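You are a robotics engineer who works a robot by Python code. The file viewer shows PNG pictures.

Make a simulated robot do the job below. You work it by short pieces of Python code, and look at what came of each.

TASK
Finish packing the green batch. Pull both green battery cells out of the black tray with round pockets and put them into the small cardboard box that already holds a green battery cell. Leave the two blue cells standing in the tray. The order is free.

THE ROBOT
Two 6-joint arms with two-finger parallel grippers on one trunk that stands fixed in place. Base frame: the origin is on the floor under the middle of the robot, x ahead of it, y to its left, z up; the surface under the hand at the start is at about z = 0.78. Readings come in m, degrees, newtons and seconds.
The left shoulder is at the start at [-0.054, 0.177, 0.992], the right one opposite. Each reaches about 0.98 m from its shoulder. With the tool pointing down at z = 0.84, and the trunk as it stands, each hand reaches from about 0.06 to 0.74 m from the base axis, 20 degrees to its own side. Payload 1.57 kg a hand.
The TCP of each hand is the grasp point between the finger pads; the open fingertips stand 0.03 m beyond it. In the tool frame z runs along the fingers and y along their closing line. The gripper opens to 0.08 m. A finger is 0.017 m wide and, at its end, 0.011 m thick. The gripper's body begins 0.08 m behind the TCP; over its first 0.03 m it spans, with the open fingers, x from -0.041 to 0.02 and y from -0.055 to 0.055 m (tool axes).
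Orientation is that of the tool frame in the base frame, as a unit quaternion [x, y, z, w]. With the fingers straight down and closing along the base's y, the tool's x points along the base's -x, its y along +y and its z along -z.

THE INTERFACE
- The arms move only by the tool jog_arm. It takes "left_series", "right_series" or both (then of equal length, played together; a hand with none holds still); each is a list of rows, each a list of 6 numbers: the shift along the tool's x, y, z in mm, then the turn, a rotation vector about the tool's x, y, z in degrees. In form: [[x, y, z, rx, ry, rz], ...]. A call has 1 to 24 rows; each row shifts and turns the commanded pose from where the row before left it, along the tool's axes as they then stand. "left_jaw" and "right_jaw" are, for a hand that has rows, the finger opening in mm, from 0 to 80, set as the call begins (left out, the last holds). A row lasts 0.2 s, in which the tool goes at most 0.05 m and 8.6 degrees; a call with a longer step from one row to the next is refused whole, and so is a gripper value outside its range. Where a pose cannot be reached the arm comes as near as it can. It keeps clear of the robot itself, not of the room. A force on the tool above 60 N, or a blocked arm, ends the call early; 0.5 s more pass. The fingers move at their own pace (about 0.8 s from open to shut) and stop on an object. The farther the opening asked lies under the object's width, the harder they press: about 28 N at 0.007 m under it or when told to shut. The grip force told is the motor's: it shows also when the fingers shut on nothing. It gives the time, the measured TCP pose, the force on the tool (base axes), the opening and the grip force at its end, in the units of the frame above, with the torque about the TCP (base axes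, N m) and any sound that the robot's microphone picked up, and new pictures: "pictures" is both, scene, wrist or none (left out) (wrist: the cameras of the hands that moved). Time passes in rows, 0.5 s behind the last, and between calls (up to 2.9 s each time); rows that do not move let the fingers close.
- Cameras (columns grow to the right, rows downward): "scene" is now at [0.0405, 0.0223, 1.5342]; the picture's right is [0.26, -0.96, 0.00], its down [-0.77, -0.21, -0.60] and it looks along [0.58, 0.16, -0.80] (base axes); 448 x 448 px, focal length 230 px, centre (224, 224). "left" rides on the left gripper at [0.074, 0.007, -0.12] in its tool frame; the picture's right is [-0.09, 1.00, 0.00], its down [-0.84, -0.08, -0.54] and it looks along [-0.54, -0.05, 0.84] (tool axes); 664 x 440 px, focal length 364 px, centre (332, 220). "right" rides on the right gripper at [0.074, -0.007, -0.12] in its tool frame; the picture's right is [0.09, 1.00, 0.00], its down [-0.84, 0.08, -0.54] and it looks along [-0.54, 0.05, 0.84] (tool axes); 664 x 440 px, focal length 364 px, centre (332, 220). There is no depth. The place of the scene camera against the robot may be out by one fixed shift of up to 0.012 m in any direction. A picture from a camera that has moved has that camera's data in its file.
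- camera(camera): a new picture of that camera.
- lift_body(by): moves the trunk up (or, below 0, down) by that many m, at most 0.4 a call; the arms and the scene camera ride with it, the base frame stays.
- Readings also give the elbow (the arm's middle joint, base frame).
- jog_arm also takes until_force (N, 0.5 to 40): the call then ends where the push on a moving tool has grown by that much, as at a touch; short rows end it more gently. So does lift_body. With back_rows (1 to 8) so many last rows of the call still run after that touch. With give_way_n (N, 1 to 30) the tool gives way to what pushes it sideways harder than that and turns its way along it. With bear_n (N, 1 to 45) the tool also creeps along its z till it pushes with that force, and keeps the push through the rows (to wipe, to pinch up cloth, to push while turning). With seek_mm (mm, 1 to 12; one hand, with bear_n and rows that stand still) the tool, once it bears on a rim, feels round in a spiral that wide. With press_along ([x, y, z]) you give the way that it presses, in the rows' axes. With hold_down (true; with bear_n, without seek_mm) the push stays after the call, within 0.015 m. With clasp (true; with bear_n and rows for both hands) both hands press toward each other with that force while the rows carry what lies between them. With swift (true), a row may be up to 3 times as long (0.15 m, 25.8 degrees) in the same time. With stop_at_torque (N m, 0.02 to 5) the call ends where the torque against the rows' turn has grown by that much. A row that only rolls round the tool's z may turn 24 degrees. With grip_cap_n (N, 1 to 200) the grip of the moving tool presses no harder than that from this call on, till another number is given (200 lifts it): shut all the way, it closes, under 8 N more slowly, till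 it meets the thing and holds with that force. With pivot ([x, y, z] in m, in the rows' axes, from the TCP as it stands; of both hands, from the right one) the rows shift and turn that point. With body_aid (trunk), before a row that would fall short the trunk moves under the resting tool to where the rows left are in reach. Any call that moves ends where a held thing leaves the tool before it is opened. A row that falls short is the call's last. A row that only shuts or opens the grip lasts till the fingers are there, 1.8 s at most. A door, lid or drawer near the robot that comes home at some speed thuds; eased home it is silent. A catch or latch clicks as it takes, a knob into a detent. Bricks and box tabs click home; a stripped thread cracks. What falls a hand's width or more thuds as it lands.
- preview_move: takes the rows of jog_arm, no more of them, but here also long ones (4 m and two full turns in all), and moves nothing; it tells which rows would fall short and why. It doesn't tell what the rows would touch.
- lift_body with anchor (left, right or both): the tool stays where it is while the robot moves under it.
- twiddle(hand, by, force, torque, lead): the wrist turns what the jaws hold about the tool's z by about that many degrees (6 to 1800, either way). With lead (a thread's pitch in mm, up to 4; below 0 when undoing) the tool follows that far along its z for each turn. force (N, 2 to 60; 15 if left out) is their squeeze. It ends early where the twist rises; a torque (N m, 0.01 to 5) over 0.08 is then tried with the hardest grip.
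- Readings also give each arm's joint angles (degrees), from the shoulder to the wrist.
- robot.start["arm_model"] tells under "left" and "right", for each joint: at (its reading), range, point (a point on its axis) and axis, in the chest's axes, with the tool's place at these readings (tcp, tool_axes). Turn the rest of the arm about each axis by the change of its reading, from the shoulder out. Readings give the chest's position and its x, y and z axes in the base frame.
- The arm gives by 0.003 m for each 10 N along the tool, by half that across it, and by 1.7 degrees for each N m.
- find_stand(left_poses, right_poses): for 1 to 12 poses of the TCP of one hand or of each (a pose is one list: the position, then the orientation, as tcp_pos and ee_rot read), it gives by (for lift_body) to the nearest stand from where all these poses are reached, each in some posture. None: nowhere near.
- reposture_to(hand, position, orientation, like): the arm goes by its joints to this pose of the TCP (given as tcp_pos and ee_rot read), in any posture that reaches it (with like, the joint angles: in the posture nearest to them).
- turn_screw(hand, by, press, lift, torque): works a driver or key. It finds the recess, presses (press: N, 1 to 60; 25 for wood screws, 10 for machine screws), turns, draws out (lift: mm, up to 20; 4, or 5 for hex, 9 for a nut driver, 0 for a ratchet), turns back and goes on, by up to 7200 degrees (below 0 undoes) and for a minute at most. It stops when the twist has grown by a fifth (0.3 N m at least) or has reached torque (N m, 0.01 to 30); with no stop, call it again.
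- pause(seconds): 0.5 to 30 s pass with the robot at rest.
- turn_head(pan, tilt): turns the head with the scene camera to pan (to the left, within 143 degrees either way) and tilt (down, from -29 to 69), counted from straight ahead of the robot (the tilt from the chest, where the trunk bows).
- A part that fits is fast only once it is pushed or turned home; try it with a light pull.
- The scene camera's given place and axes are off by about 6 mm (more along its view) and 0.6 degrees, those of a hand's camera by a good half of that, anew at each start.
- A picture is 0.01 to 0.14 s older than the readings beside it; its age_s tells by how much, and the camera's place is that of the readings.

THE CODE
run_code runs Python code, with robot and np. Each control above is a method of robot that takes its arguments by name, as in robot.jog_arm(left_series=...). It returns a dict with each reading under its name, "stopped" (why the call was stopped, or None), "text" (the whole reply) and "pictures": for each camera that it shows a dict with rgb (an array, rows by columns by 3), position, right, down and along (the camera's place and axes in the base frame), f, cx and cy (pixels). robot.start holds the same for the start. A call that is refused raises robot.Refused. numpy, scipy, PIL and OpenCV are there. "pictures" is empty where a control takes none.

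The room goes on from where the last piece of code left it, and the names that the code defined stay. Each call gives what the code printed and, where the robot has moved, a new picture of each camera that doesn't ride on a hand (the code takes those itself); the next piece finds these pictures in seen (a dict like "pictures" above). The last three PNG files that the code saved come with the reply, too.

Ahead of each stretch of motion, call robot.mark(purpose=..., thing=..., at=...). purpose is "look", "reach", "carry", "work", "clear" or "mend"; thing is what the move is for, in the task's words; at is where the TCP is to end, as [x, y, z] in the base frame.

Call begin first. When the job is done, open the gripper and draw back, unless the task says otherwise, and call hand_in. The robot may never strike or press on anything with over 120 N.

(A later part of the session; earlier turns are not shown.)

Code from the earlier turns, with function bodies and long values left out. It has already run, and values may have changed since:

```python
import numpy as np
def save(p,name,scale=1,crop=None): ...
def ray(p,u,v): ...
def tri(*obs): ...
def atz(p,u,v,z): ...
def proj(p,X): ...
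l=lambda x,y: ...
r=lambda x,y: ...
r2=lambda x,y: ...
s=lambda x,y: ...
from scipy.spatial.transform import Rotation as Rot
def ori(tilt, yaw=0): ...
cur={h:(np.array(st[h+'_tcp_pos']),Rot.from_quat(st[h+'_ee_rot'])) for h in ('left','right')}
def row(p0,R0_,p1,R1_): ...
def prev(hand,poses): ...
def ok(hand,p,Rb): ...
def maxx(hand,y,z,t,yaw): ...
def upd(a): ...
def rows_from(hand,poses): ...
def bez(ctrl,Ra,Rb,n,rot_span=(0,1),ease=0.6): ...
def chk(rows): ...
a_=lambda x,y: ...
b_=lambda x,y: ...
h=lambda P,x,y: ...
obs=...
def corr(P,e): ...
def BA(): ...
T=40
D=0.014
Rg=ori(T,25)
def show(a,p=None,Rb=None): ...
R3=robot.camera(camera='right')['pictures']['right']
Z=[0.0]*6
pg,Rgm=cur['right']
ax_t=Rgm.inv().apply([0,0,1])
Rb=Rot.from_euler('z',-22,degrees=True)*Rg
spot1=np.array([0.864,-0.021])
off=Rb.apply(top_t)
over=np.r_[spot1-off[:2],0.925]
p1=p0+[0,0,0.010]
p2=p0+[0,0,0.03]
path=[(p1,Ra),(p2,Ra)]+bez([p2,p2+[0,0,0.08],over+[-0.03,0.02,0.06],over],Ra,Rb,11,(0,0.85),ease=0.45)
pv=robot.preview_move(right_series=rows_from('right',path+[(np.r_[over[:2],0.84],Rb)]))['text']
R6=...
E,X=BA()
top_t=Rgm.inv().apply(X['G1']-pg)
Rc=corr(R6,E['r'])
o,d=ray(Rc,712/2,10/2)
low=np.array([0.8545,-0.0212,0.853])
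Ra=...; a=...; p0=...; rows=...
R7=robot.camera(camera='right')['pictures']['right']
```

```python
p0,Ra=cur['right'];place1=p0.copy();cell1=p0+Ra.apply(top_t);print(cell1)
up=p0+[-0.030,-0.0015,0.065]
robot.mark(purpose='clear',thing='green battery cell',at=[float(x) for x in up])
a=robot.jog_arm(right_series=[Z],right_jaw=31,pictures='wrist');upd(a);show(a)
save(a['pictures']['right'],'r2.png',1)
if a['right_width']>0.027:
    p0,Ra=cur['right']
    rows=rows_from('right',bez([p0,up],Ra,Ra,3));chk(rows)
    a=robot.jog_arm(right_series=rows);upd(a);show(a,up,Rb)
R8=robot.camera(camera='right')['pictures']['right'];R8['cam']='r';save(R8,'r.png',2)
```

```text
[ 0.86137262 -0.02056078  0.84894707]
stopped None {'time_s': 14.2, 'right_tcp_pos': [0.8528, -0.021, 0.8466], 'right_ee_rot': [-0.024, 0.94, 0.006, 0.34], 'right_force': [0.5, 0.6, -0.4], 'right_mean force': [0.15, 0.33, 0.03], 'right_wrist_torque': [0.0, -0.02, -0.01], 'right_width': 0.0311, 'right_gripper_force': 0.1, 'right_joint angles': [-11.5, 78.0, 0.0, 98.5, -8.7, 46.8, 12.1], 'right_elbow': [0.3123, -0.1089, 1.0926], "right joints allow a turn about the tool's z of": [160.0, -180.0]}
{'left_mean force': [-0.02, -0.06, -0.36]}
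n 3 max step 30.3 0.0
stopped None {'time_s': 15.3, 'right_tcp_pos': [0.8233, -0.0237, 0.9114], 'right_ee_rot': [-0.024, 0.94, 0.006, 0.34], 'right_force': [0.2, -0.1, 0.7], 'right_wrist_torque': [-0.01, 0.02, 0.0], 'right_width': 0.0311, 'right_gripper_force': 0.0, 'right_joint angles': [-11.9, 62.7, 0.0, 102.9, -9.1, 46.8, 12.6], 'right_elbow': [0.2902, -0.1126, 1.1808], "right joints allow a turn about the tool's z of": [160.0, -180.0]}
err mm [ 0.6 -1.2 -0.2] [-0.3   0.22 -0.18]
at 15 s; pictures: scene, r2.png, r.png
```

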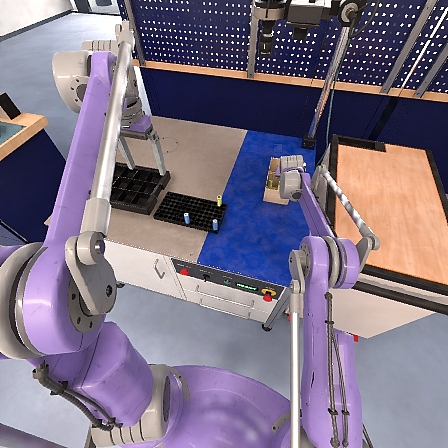

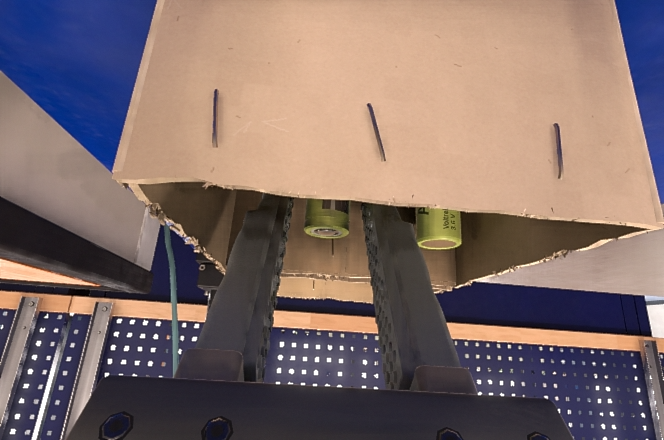

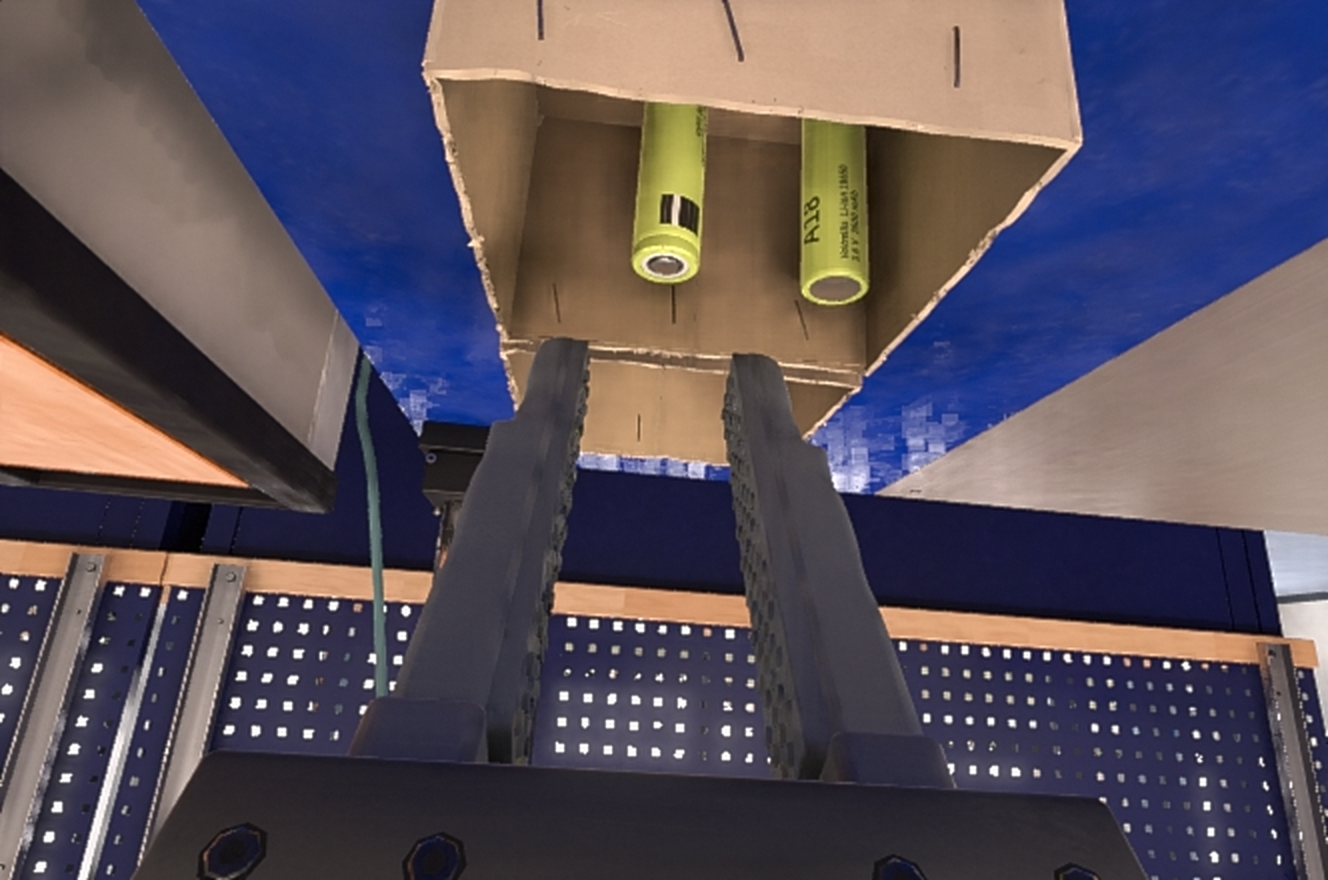

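```python
Rg2=ori(T,28);zt=Rg2.apply([0,0,1])
tcp_g2=X['G2']+[0,0,-0.0135]-D*zt
pre=tcp_g2-0.035*zt
p0,Ra=cur['right']
path=bez([p0,p0+[-0.04,0.02,0.04],pre-0.075*zt,pre],Ra,Rg2,10,(0,0.85),ease=0.5)+[(tcp_g2-k*zt,Rg2) for k in (0.018,0.006,0)]
for p,_ in path: print(p.round(3))
rows=rows_from('right',path);chk(rows)
pv=robot.preview_move(right_series=rows)['text'];print(pv)
if pv.startswith('every'):
    robot.mark(purpose='reach',thing='green battery cell',at=[float(x) for x in tcp_g2])
    a=robot.jog_arm(right_series=rows,right_jaw=40);upd(a);show(a,tcp_g2,Rg2)
    R9=robot.camera(camera='right')['pictures']['right'];R9['cam']='r';save(R9,'r.png',2);save(R9,'r2.png',6,(240,70,450,270))
```

```text
[ 0.809 -0.014  0.921]
[0.789 0.005 0.928]
[0.766 0.029 0.932]
[0.741 0.058 0.933]
[0.716 0.089 0.931]
[0.693 0.12  0.926]
[0.674 0.152 0.918]
[0.66  0.18  0.906]
[0.656 0.203 0.891]
[0.663 0.214 0.876]
[0.672 0.219 0.863]
[0.679 0.223 0.854]
[0.683 0.225 0.849]
n 13 max step 39.6 3.7
every row is in reach
stopped None {'time_s': 18.4, 'right_tcp_pos': [0.6821, 0.2256, 0.8499], 'right_ee_rot': [-0.228, 0.912, 0.084, 0.33], 'right_force': [0.2, -0.5, -0.5], 'right_wrist_torque': [-0.01, -0.03, 0.0], 'right_width': 0.0397, 'right_gripper_force': 0.0, 'right_joint angles': [-30.1, 59.5, 0.0, 119.9, -3.7, 46.6, 2.8], 'right_elbow': [0.2472, -0.0292, 1.2026], "right joints allow a turn about the tool's z of": [170.0, -170.0]}
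err mm [-0.6  1.   1. ] [0.06 0.23 0.13]
at 18 s; pictures: scene, r.png, r2.png
```

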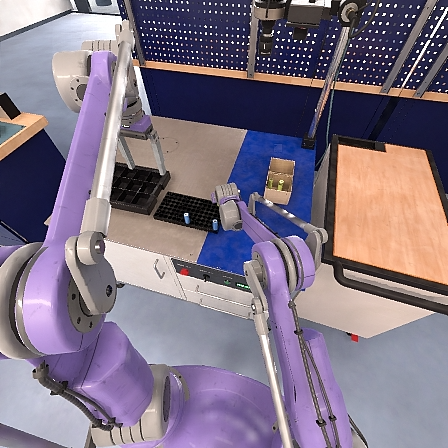

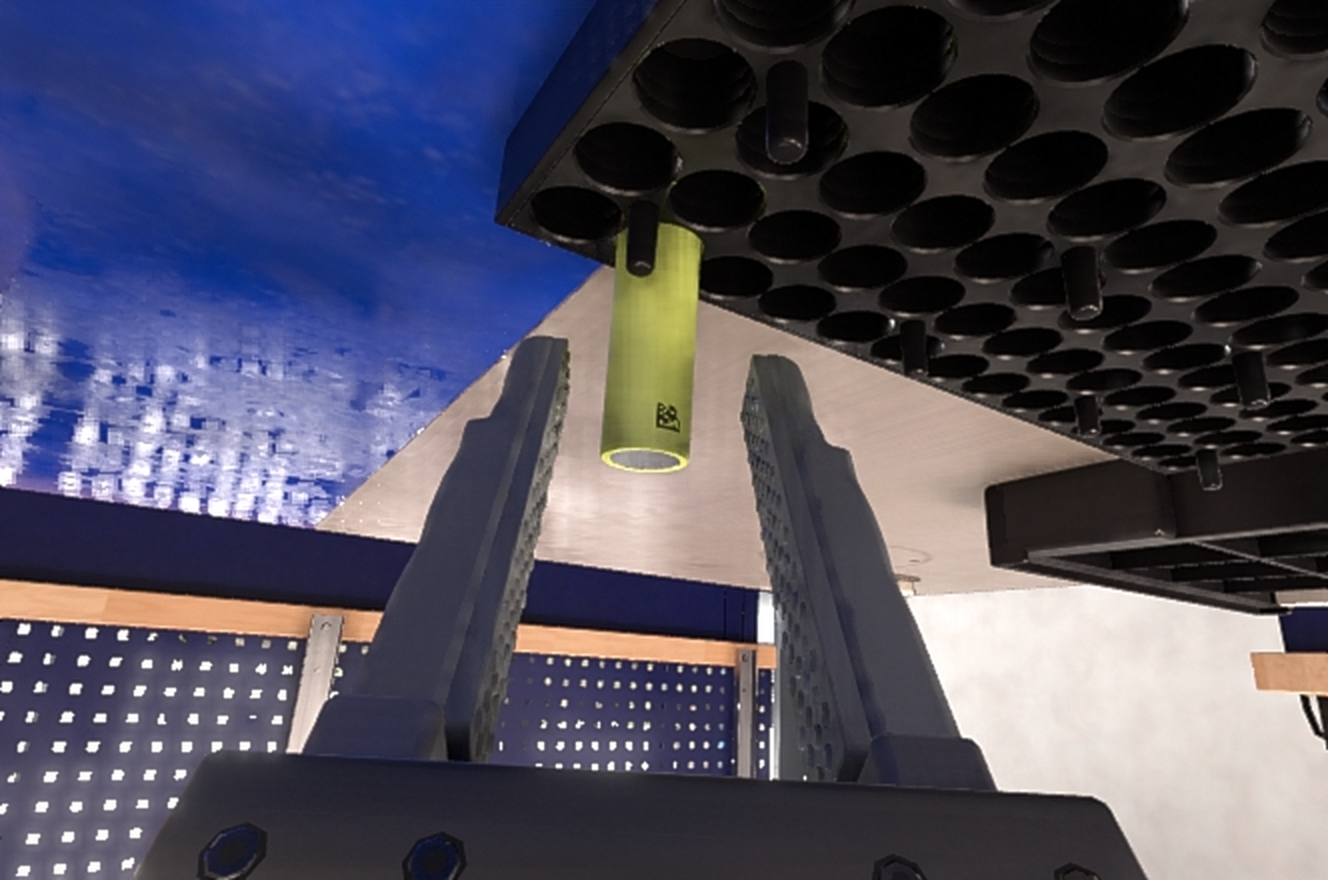

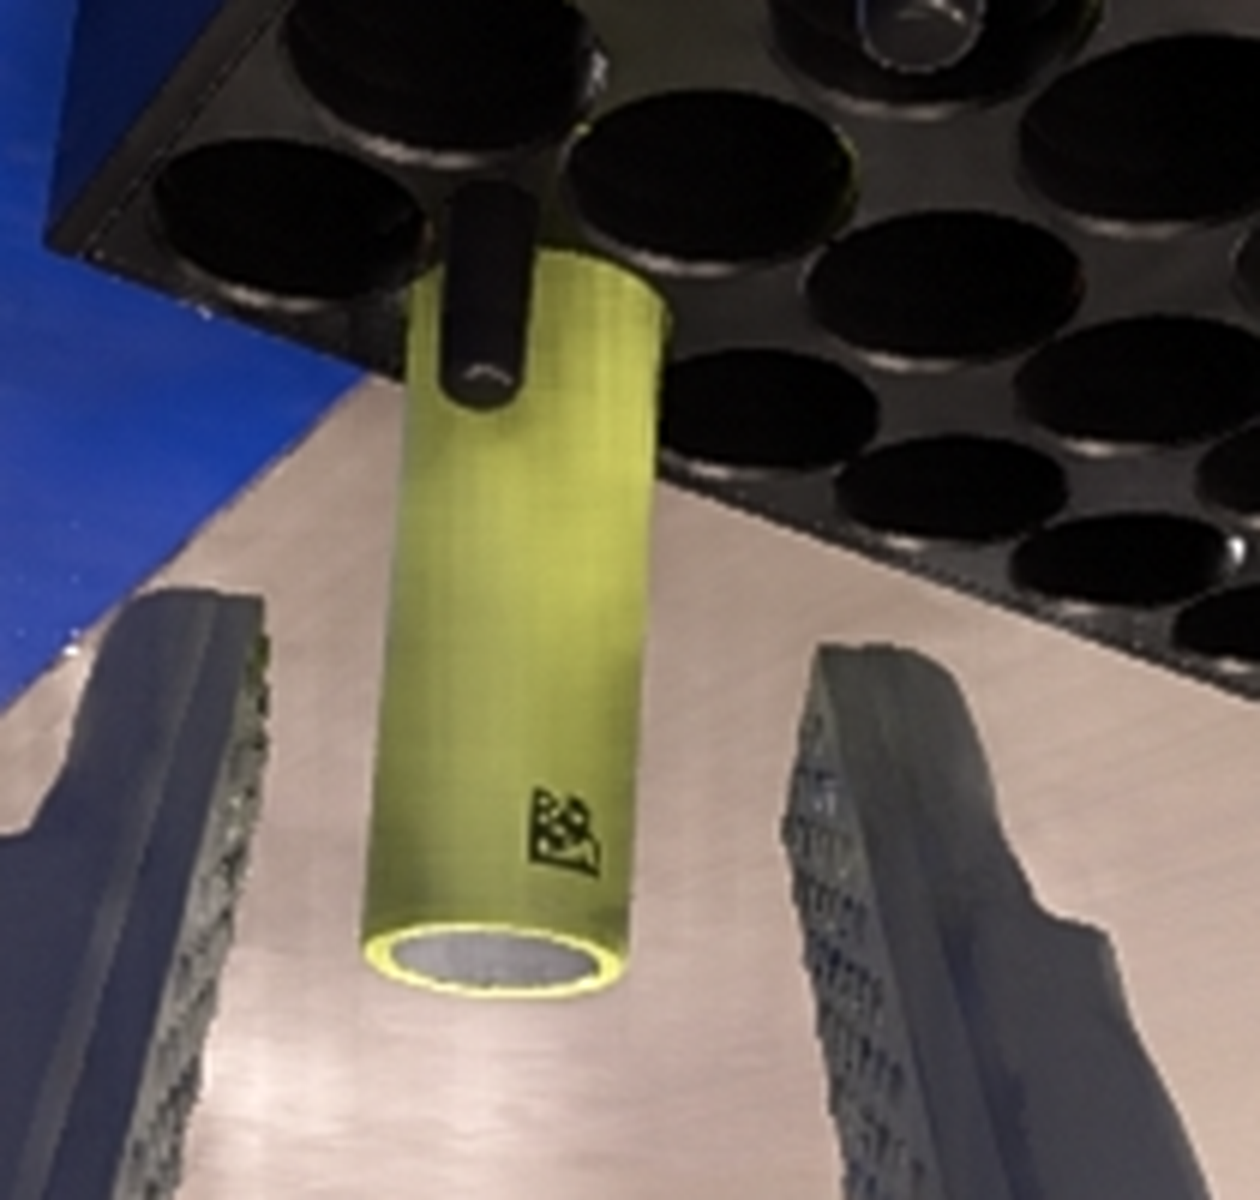

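```python
p0,Ra=cur['right']
tg=p0+Ra.apply([0,-0.0016,0])+[0,0,-0.0005]
robot.mark(purpose='reach',thing='green battery cell',at=[float(x) for x in tg])
a=robot.jog_arm(right_series=rows_from('right',[(tg,Ra)])+[Z],right_jaw=0,pictures='wrist');upd(a);show(a,tg,Rg2)
save(a['pictures']['right'],'r2.png',2)
pg2,Rgm2=cur['right']
if 0.013<a['right_width']<0.019 and a['right_gripper_force']>20 and np.linalg.norm(a['right_force'])<4:
    tgt=pg2+[0,0,0.034]
    robot.mark(purpose='work',thing='green battery cell',at=[float(x) for x in tgt])
    rows=rows_from('right',[(pg2+[0,0,k],Rgm2) for k in (0.004,0.011,0.021,0.034)])
    a=robot.jog_arm(right_series=rows,pictures='wrist');upd(a);show(a,tgt,Rgm2)
    R10=a['pictures']['right'];save(R10,'r.png',2)
```

```text
stopped None {'time_s': 19.0, 'right_tcp_pos': [0.6823, 0.2244, 0.8487], 'right_ee_rot': [-0.228, 0.912, 0.084, 0.33], 'right_force': [0.1, -0.6, -1.2], 'right_wrist_torque': [0.0, 0.0, 0.0], 'right_width': 0.0171, 'right_gripper_force': 27.6, 'right_joint angles': [-30.0, 59.4, 0.0, 120.0, -3.6, 46.6, 2.7], 'right_elbow': [0.2461, -0.0271, 1.2009], "right joints allow a turn about the tool's z of": [170.0, -170.0]}
err mm [-0.6  0.2 -0.7] [0.06 0.23 0.13]
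stopped None {'time_s': 20.1, 'right_tcp_pos': [0.6837, 0.2251, 0.8835], 'right_ee_rot': [-0.228, 0.912, 0.084, 0.33], 'right_force': [0.4, 1.0, -0.5], 'right_wrist_torque': [-0.02, 0.01, -0.03], 'right_width': 0.0174, 'right_gripper_force': 27.9, 'right_joint angles': [-30.1, 56.1, 0.0, 116.6, -3.7, 46.6, 2.8], 'right_elbow': [0.239, -0.0347, 1.2197], "right joints allow a turn about the tool's z of": [170.0, -170.0]}
err mm [1.4 0.7 0.8] [0. 0. 0.]
at 20 s; pictures: scene, r2.png, r.png
```

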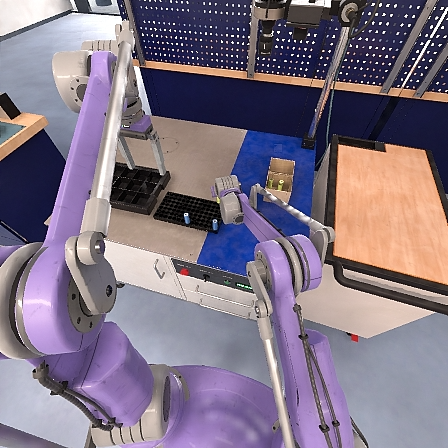

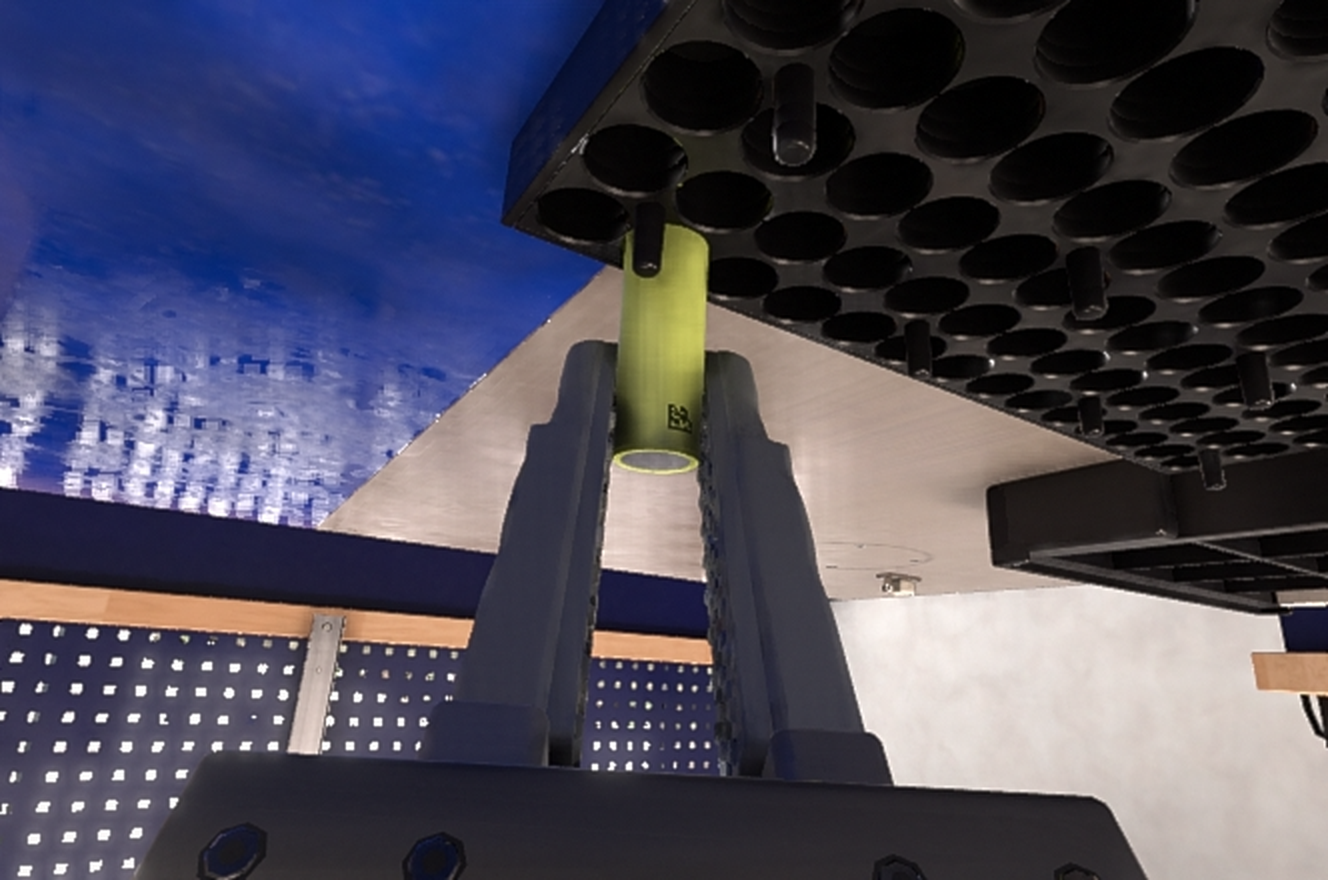

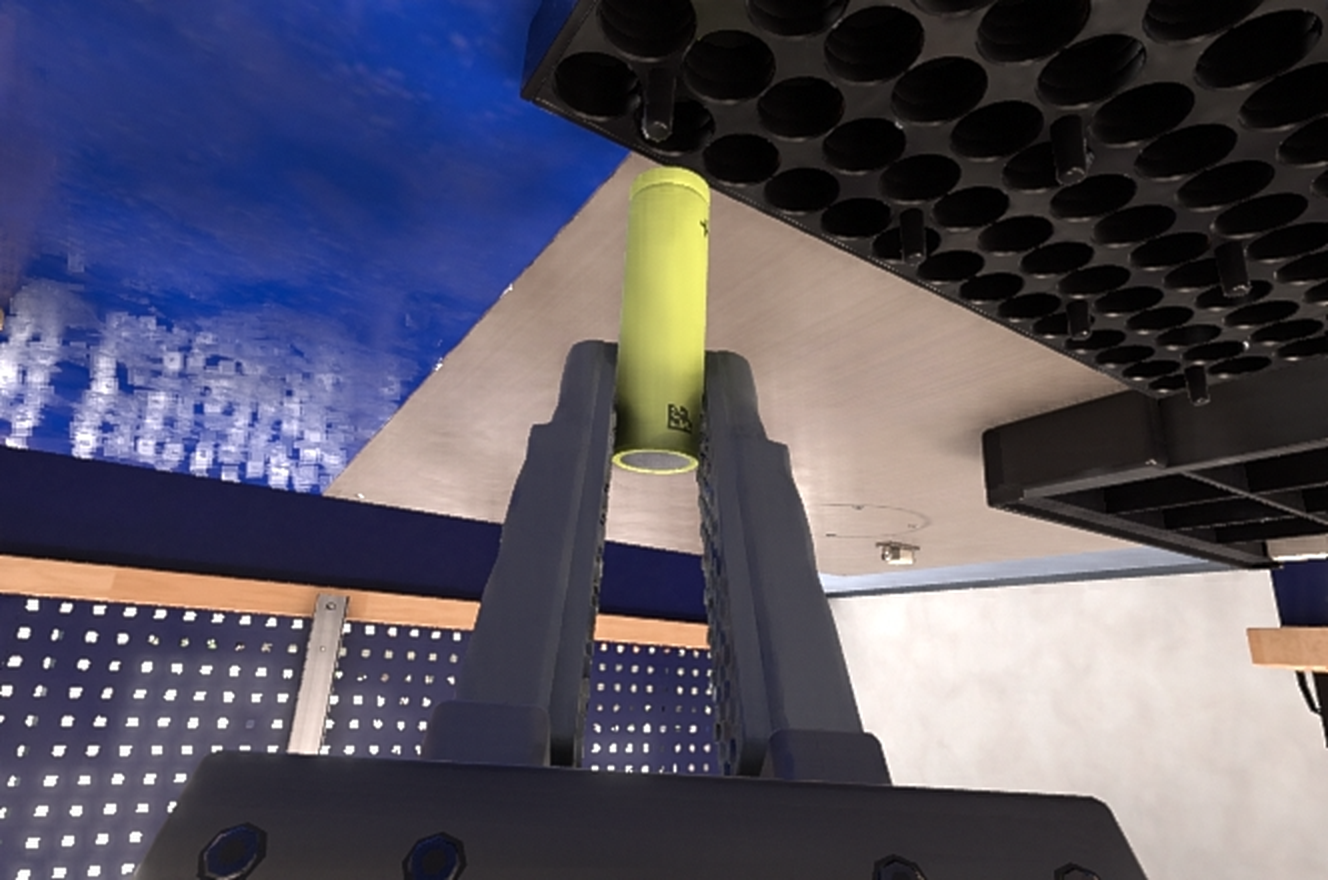

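```python
obs['NR']+=[h(R8,423,70),h(R7,225,356)];obs['NL'].append(h(R8,1082,143));obs['C']+=[h(R8,835,288),h(R7,878,487)];obs['FL'].append(h(R8,868,373))
obs['P1']=[h(R8,665,264),h(R7,655,465)]
E,X=BA()
top2=Rgm2.inv().apply(X['G2']-pg2);print(top2);top2[1]=0
spot2=np.array([0.8295,-0.0215])
over2=np.r_[spot2-Rb.apply(top2)[:2],0.92]
p0,Ra=cur['right']
path=bez([p0,p0+[0.005,-0.01,0.075],over2+[-0.015,0.025,0.075],over2],Ra,Rb,10,(0,0.85),ease=0.45)
for p,_ in path: print(p.round(3))
rows=rows_from('right',path);chk(rows)
pv=robot.preview_move(right_series=rows)['text'];print(pv)
if pv.startswith('every'):
    robot.mark(purpose='carry',thing='green battery cell',at=[float(over2[0]),float(over2[1]),0.847])
    a=robot.jog_arm(right_series=rows);upd(a);show(a,over2,Rb)
    R11=robot.camera(camera='right')['pictures']['right'];R11['cam']='r';save(R11,'r.png',2)
    for k in ('NL','NR','FL','FR','C','P1'): print(k,(proj(corr(R11,E['r']),X[k])*2).round())
```

```text
rms 0.69 max 2.0
[[ 0.0013 -0.0017 -0.0018  0.0047  0.0044  0.0001]
 [ 0.0015  0.0002 -0.0028 -0.0061 -0.0053  0.0014]
 [-0.0016  0.0045  0.0029 -0.0062 -0.0068  0.0048]] [0.0075 0.0248]
G1 [0.6248 0.2081 0.8517] [0.0014 0.0008 0.0015]
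G2 [0.6889 0.228  0.8519] [0.0014 0.0008 0.0014]
B1 [0.5605 0.2092 0.8515] [0.0012 0.0008 0.0015]
B2 [0.5604 0.3315 0.8524] [0.0011 0.0014 0.0015]
TF [0.7025 0.1946 0.802 ] [0.0018 0.0008 0.0016]
TFb [0.7031 0.1952 0.7817] [0.0024 0.0012 0.002 ]
TN [0.5482 0.1961 0.8015] [0.0014 0.0012 0.0022]
TNb [0.5477 0.1963 0.7819] [0.0014 0.0012 0.0024]
NL [0.7813 0.0437 0.8639] [0.0013 0.0005 0.0015]
FL [0.8859 0.048  0.8633] [0.0017 0.0006 0.0014]
NR [ 0.7864 -0.0684  0.8633] [0.0011 0.0004 0.0016]
FR [ 0.8901 -0.0633  0.8635] [0.0027 0.0006 0.0021]
NRb [ 0.786  -0.0667  0.7833] [0.0022 0.0012 0.0028]
NLb [0.7818 0.0428 0.7818] [0.0045 0.0014 0.0026]
B2FL [0.9998 0.0518 0.8634] [0.0025 0.0008 0.0014]
C [0.8601 0.0287 0.8498] [0.0015 0.0005 0.0015]
P1 [ 0.8596 -0.0193  0.8494] [0.0022 0.0004 0.0017]
[-7.82885659e-03  4.40110683e-05  2.29975138e-03]
[0.688 0.217 0.903]
[0.698 0.199 0.923]
[0.713 0.172 0.939]
[0.73  0.141 0.95 ]
[0.749 0.107 0.958]
[0.768 0.073 0.961]
[0.787 0.04  0.959]
[0.803 0.011 0.952]
[ 0.816 -0.011  0.938]
[ 0.822 -0.022  0.92 ]
n 10 max step 39.5 3.6
every row is in reach
stopped None {'time_s': 22.5, 'right_tcp_pos': [0.8214, -0.0235, 0.9202], 'right_ee_rot': [-0.022, 0.938, 0.011, 0.344], 'right_force': [-0.3, -0.1, -0.1], 'right_wrist_torque': [0.0, -0.01, 0.0], 'right_width': 0.0171, 'right_gripper_force': 27.9, 'right_joint angles': [-11.8, 61.5, 0.0, 102.8, -8.7, 46.2, 12.6], 'right_elbow': [0.2841, -0.1156, 1.1824], "right joints allow a turn about the tool's z of": [160.0, -180.0]}
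err mm [-0.6 -1.6  0.2] [ 0.33 -0.27 -0.2 ]
NL [1072.  106.]
NR [425.  36.]
FL [866. 349.]
FR [507. 318.]
C [834. 261.]
P1 [666. 239.]
at 23 s; pictures: scene, r.png
```

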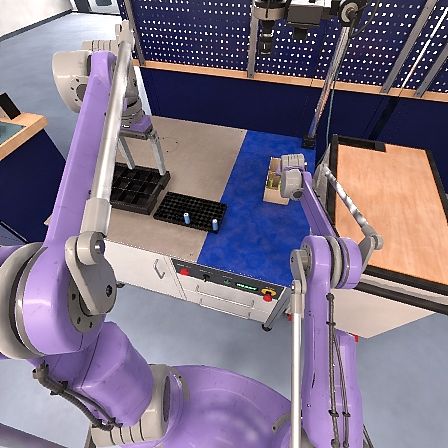

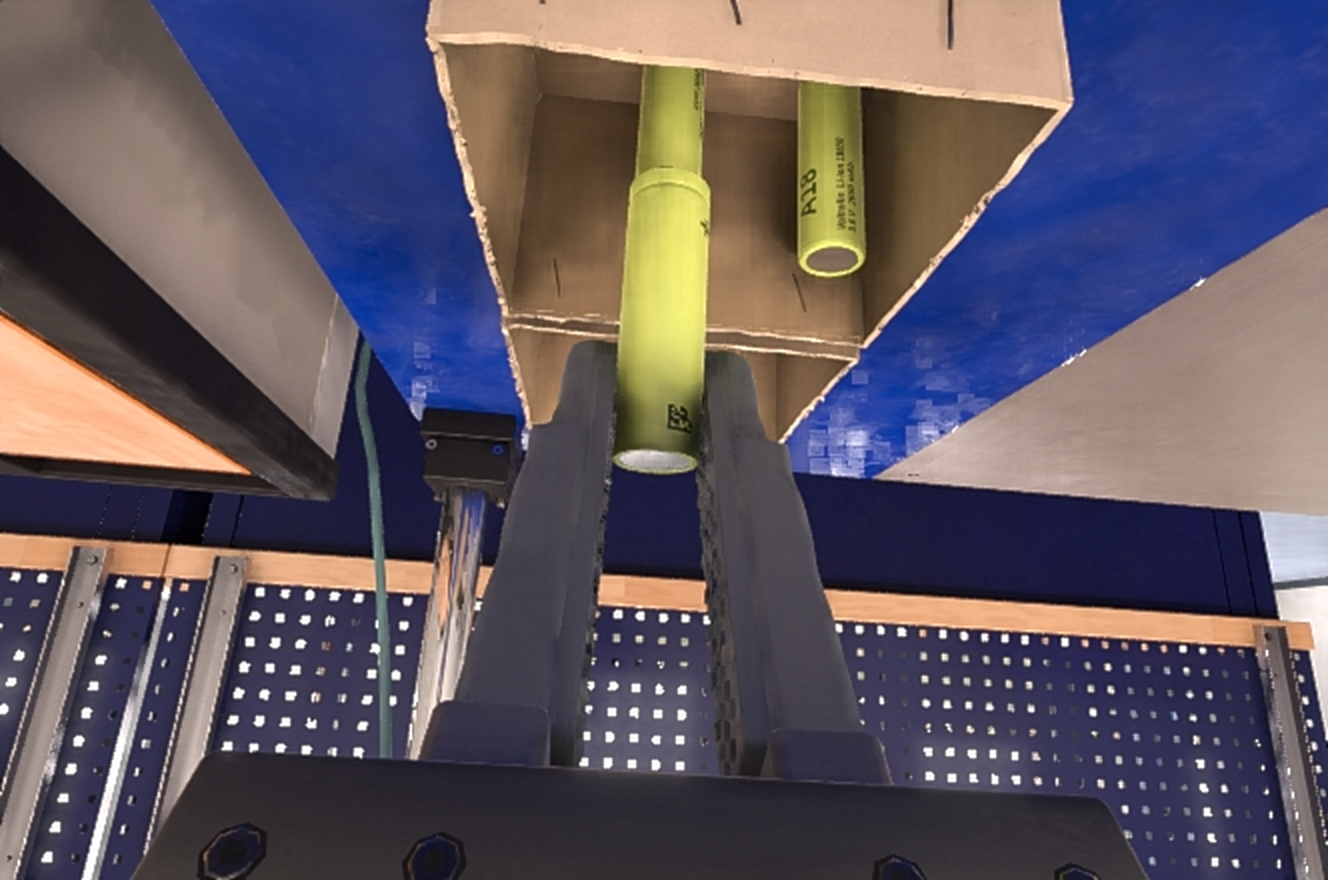

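```python
low=np.array([0.8205,-0.022,0.8535])
p0,Ra=cur['right']
rows=rows_from('right',bez([p0,low],Ra,Rb,4));chk(rows)
robot.mark(purpose='carry',thing='green battery cell',at=[0.8205,-0.022,0.847])
a=robot.jog_arm(right_series=rows);upd(a);show(a,low,Rb)
if a['stopped'] is None and np.linalg.norm(a['right_force'])<3:
    p0,Ra=cur['right']
    rows=rows_from('right',[(p0+[0,0,-0.0012*i],Ra) for i in range(1,11)])
    a=robot.jog_arm(right_series=rows,until_force=2.5);upd(a);show(a,low,Rb)
R12=robot.camera(camera='right')['pictures']['right'];R12['cam']='r';save(R12,'r.png',2)
```

```text
n 4 max step 20.4 0.1
stopped None {'time_s': 23.7, 'right_tcp_pos': [0.8189, -0.0223, 0.8534], 'right_ee_rot': [-0.029, 0.941, 0.006, 0.337], 'right_force': [0.7, -0.5, -1.1], 'right_wrist_torque': [-0.04, 0.01, 0.01], 'right_width': 0.0171, 'right_gripper_force': 28.0, 'right_joint angles': [-11.9, 67.2, 0.0, 109.3, -8.8, 47.0, 11.9], 'right_elbow': [0.2959, -0.1108, 1.1567], "right joints allow a turn about the tool's z of": [160.0, -180.0]}
err mm [-1.6 -0.3 -0.1] [-0.51  0.58  0.36]
stopped stopped in row 7 (right hand): the force on the tool changed by as much as was asked; the commanded pose now lies on the row's line, as far along as the tool got {'time_s': 25.5, 'right_tcp_pos': [0.8193, -0.0218, 0.8479], 'right_ee_rot': [-0.028, 0.94, 0.007, 0.339], 'right_force': [-0.2, 1.0, 0.4], 'right_wrist_torque': [-0.01, 0.01, 0.0], 'right_width': 0.0171, 'right_gripper_force': 27.5, 'right_joint angles': [-12.0, 67.7, 0.0, 109.6, -8.9, 47.0, 12.0], 'right_elbow': [0.2982, -0.1123, 1.1525], "right joints allow a turn about the tool's z of": [160.0, -180.0]}
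{'stopped in row 7 (right hand)': "the force on the tool changed by as much as was asked; the commanded pose now lies on the row's line, as far along as the tool got"}
err mm [-1.2  0.2 -5.6] [-0.35  0.33  0.29]
at 26 s; pictures: scene, r.png
```

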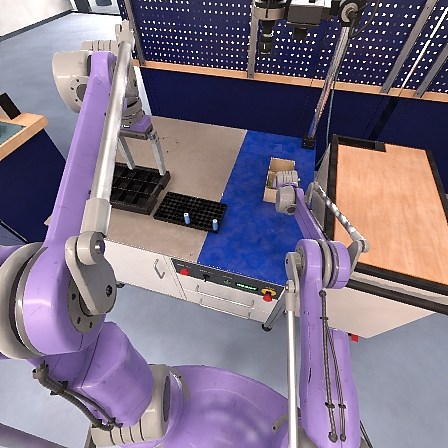

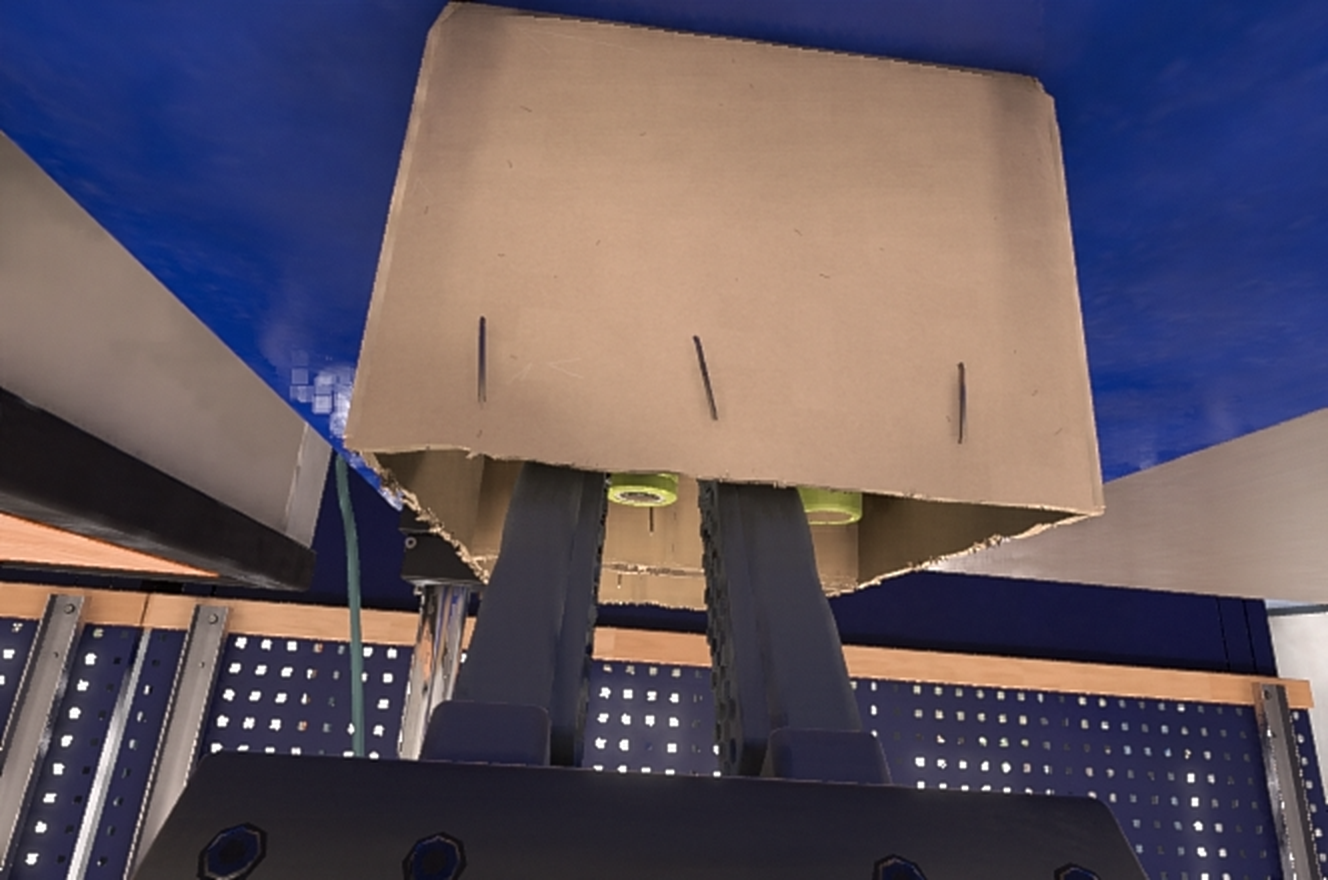

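```python
end=np.array([0.70,-0.03,1.02]);Re=ori(20,3)
robot.mark(purpose='clear',thing='green battery cell',at=[float(x) for x in end])
a=robot.jog_arm(right_series=[Z],right_jaw=31);upd(a);show(a)
if a['right_width']>0.027:
    p0,Ra=cur['right']
    path=bez([p0,p0+[-0.035,-0.002,0.085],end],Ra,Re,8,(0.3,1),ease=0.8)
    rows=rows_from('right',path);chk(rows)
    a=robot.jog_arm(right_series=rows);upd(a);show(a,end,Re)
R13=robot.camera(camera='right')['pictures']['right'];save(R13,'r.png',2)
L3=robot.camera(camera='left')['pictures']['left'];save(L3,'l.png',2)
for k in ('NL','NR','FL','FR','C','P1'): print(k,(proj(corr(R13,E['r']),X[k])*2).round())
for k in ('B1','B2','TF','TN'): print(k,(proj(corr(L3,E['l']),X[k])*2).round())
```

```text
stopped None {'time_s': 26.1, 'right_tcp_pos': [0.8197, -0.0217, 0.8479], 'right_ee_rot': [-0.028, 0.939, 0.008, 0.343], 'right_force': [-0.1, 0.4, 0.3], 'right_mean force': [-0.02, 0.14, 0.17], 'right_wrist_torque': [0.0, 0.02, -0.01], 'right_width': 0.031, 'right_gripper_force': 0.0, 'right_joint angles': [-12.0, 67.6, 0.0, 110.1, -8.9, 46.5, 12.1], 'right_elbow': [0.2948, -0.1091, 1.1533], "right joints allow a turn about the tool's z of": [160.0, -180.0]}
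{'left_mean force': [-0.18, 0.14, -0.08]}
n 8 max step 36.3 4.9
stopped None {'time_s': 28.1, 'right_tcp_pos': [0.7014, -0.0291, 1.0213], 'right_ee_rot': [-0.024, 0.985, 0.005, 0.171], 'right_force': [-0.5, 0.7, -0.1], 'right_wrist_torque': [0.02, -0.01, 0.01], 'right_width': 0.031, 'right_gripper_force': 0.0, 'right_joint angles': [-12.8, 42.8, 0.0, 94.0, -4.5, 66.5, 10.9], 'right_elbow': [0.2235, -0.1254, 1.2823], "right joints allow a turn about the tool's z of": [160.0, -180.0]}
err mm [1.4 0.9 1.3] [ 0.08  0.3  -0.19]
NL [812. 280.]
NR [546. 254.]
FL [761. 431.]
FR [554. 413.]
C [736. 376.]
P1 [644. 364.]
B1 [480. 307.]
B2 [655. 291.]
TF [515. 439.]
TN [474. 266.]
at 28 s; pictures: scene, r.png, l.png
```

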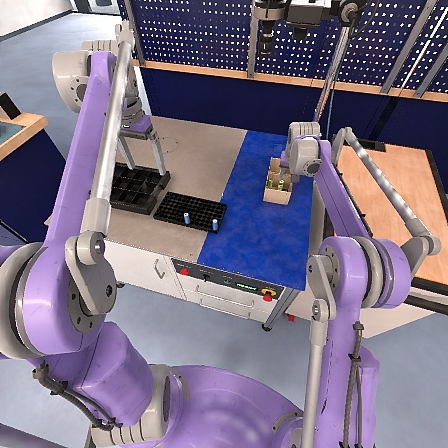

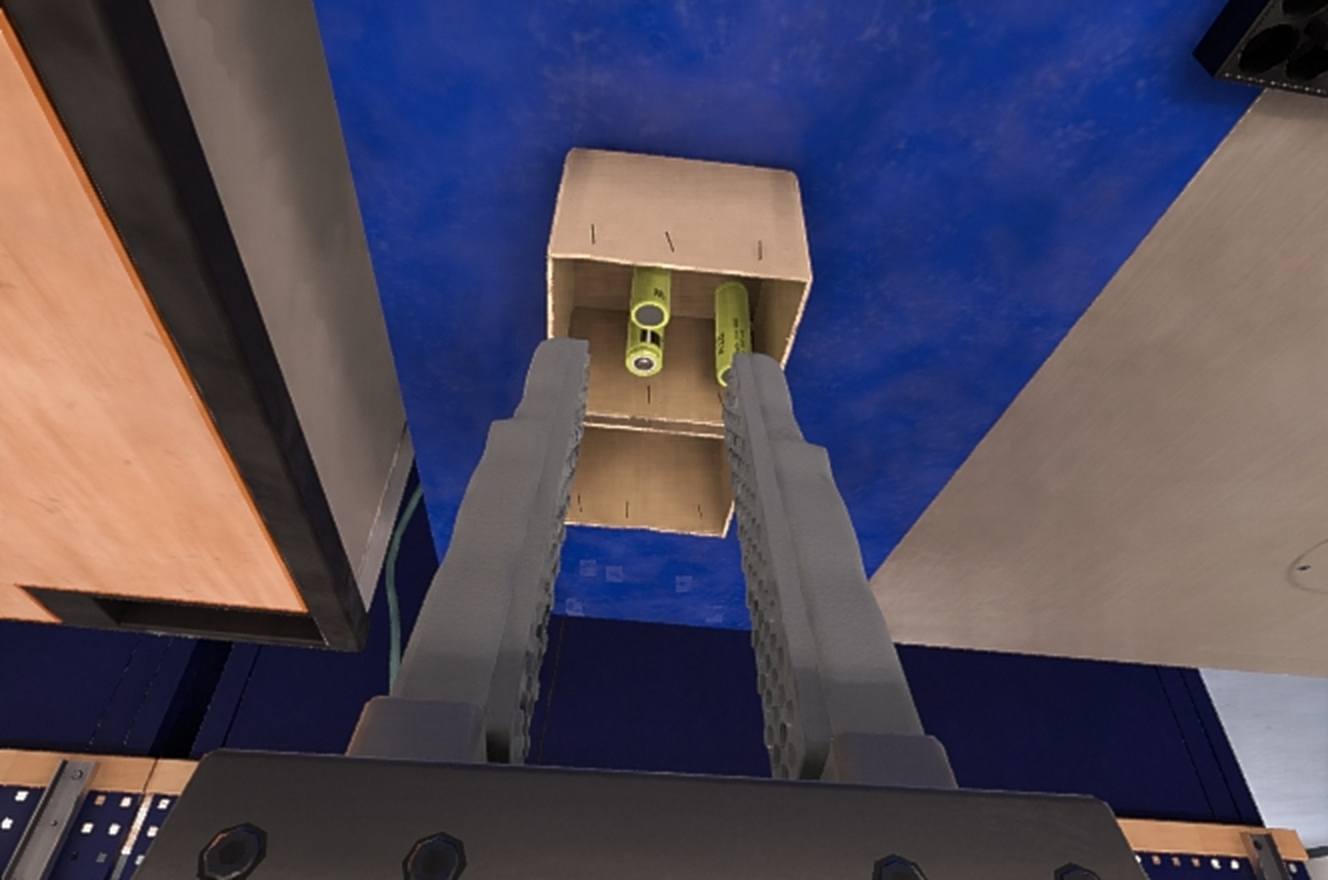

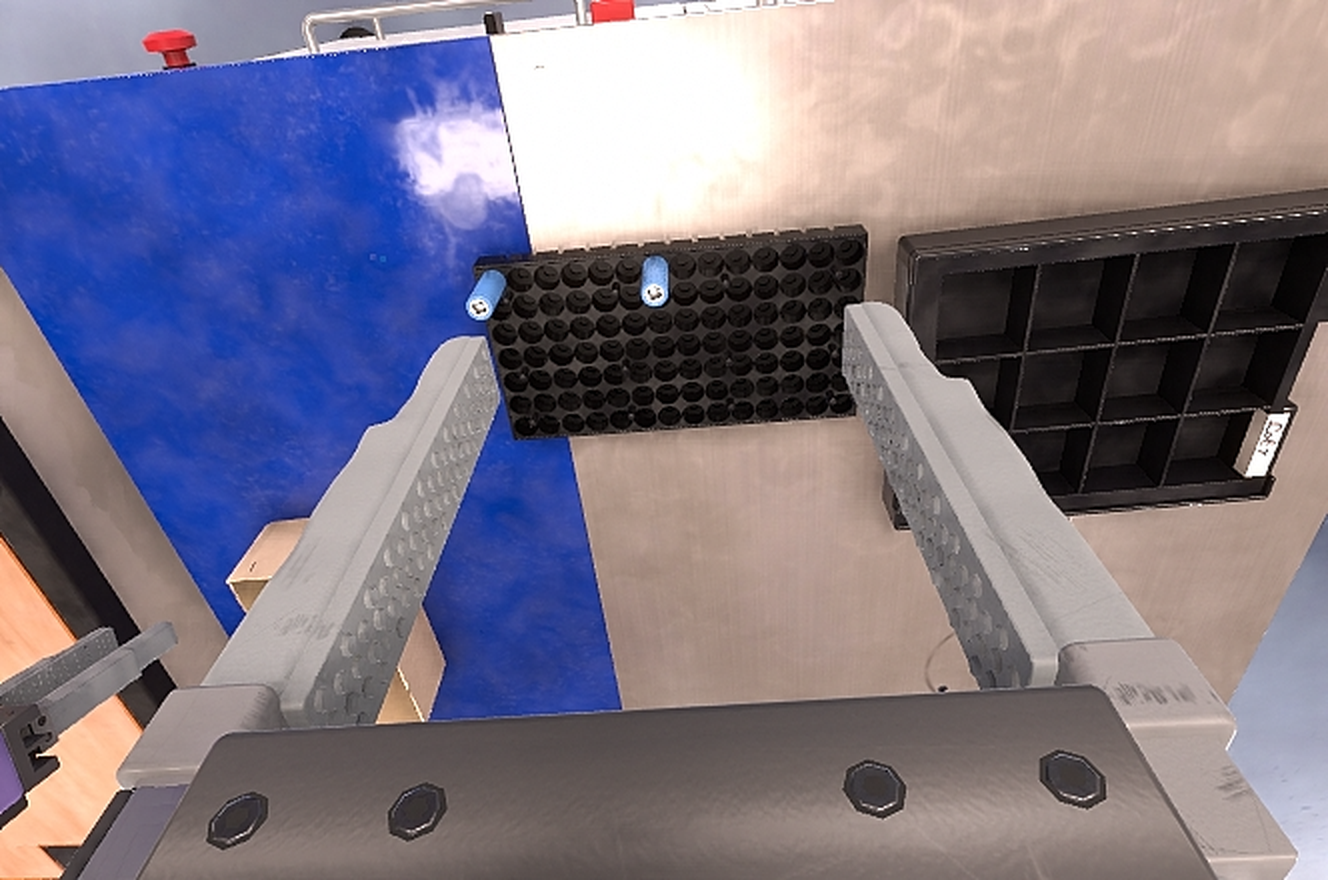

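Request:
hand_in()

```text
Handed in.
```

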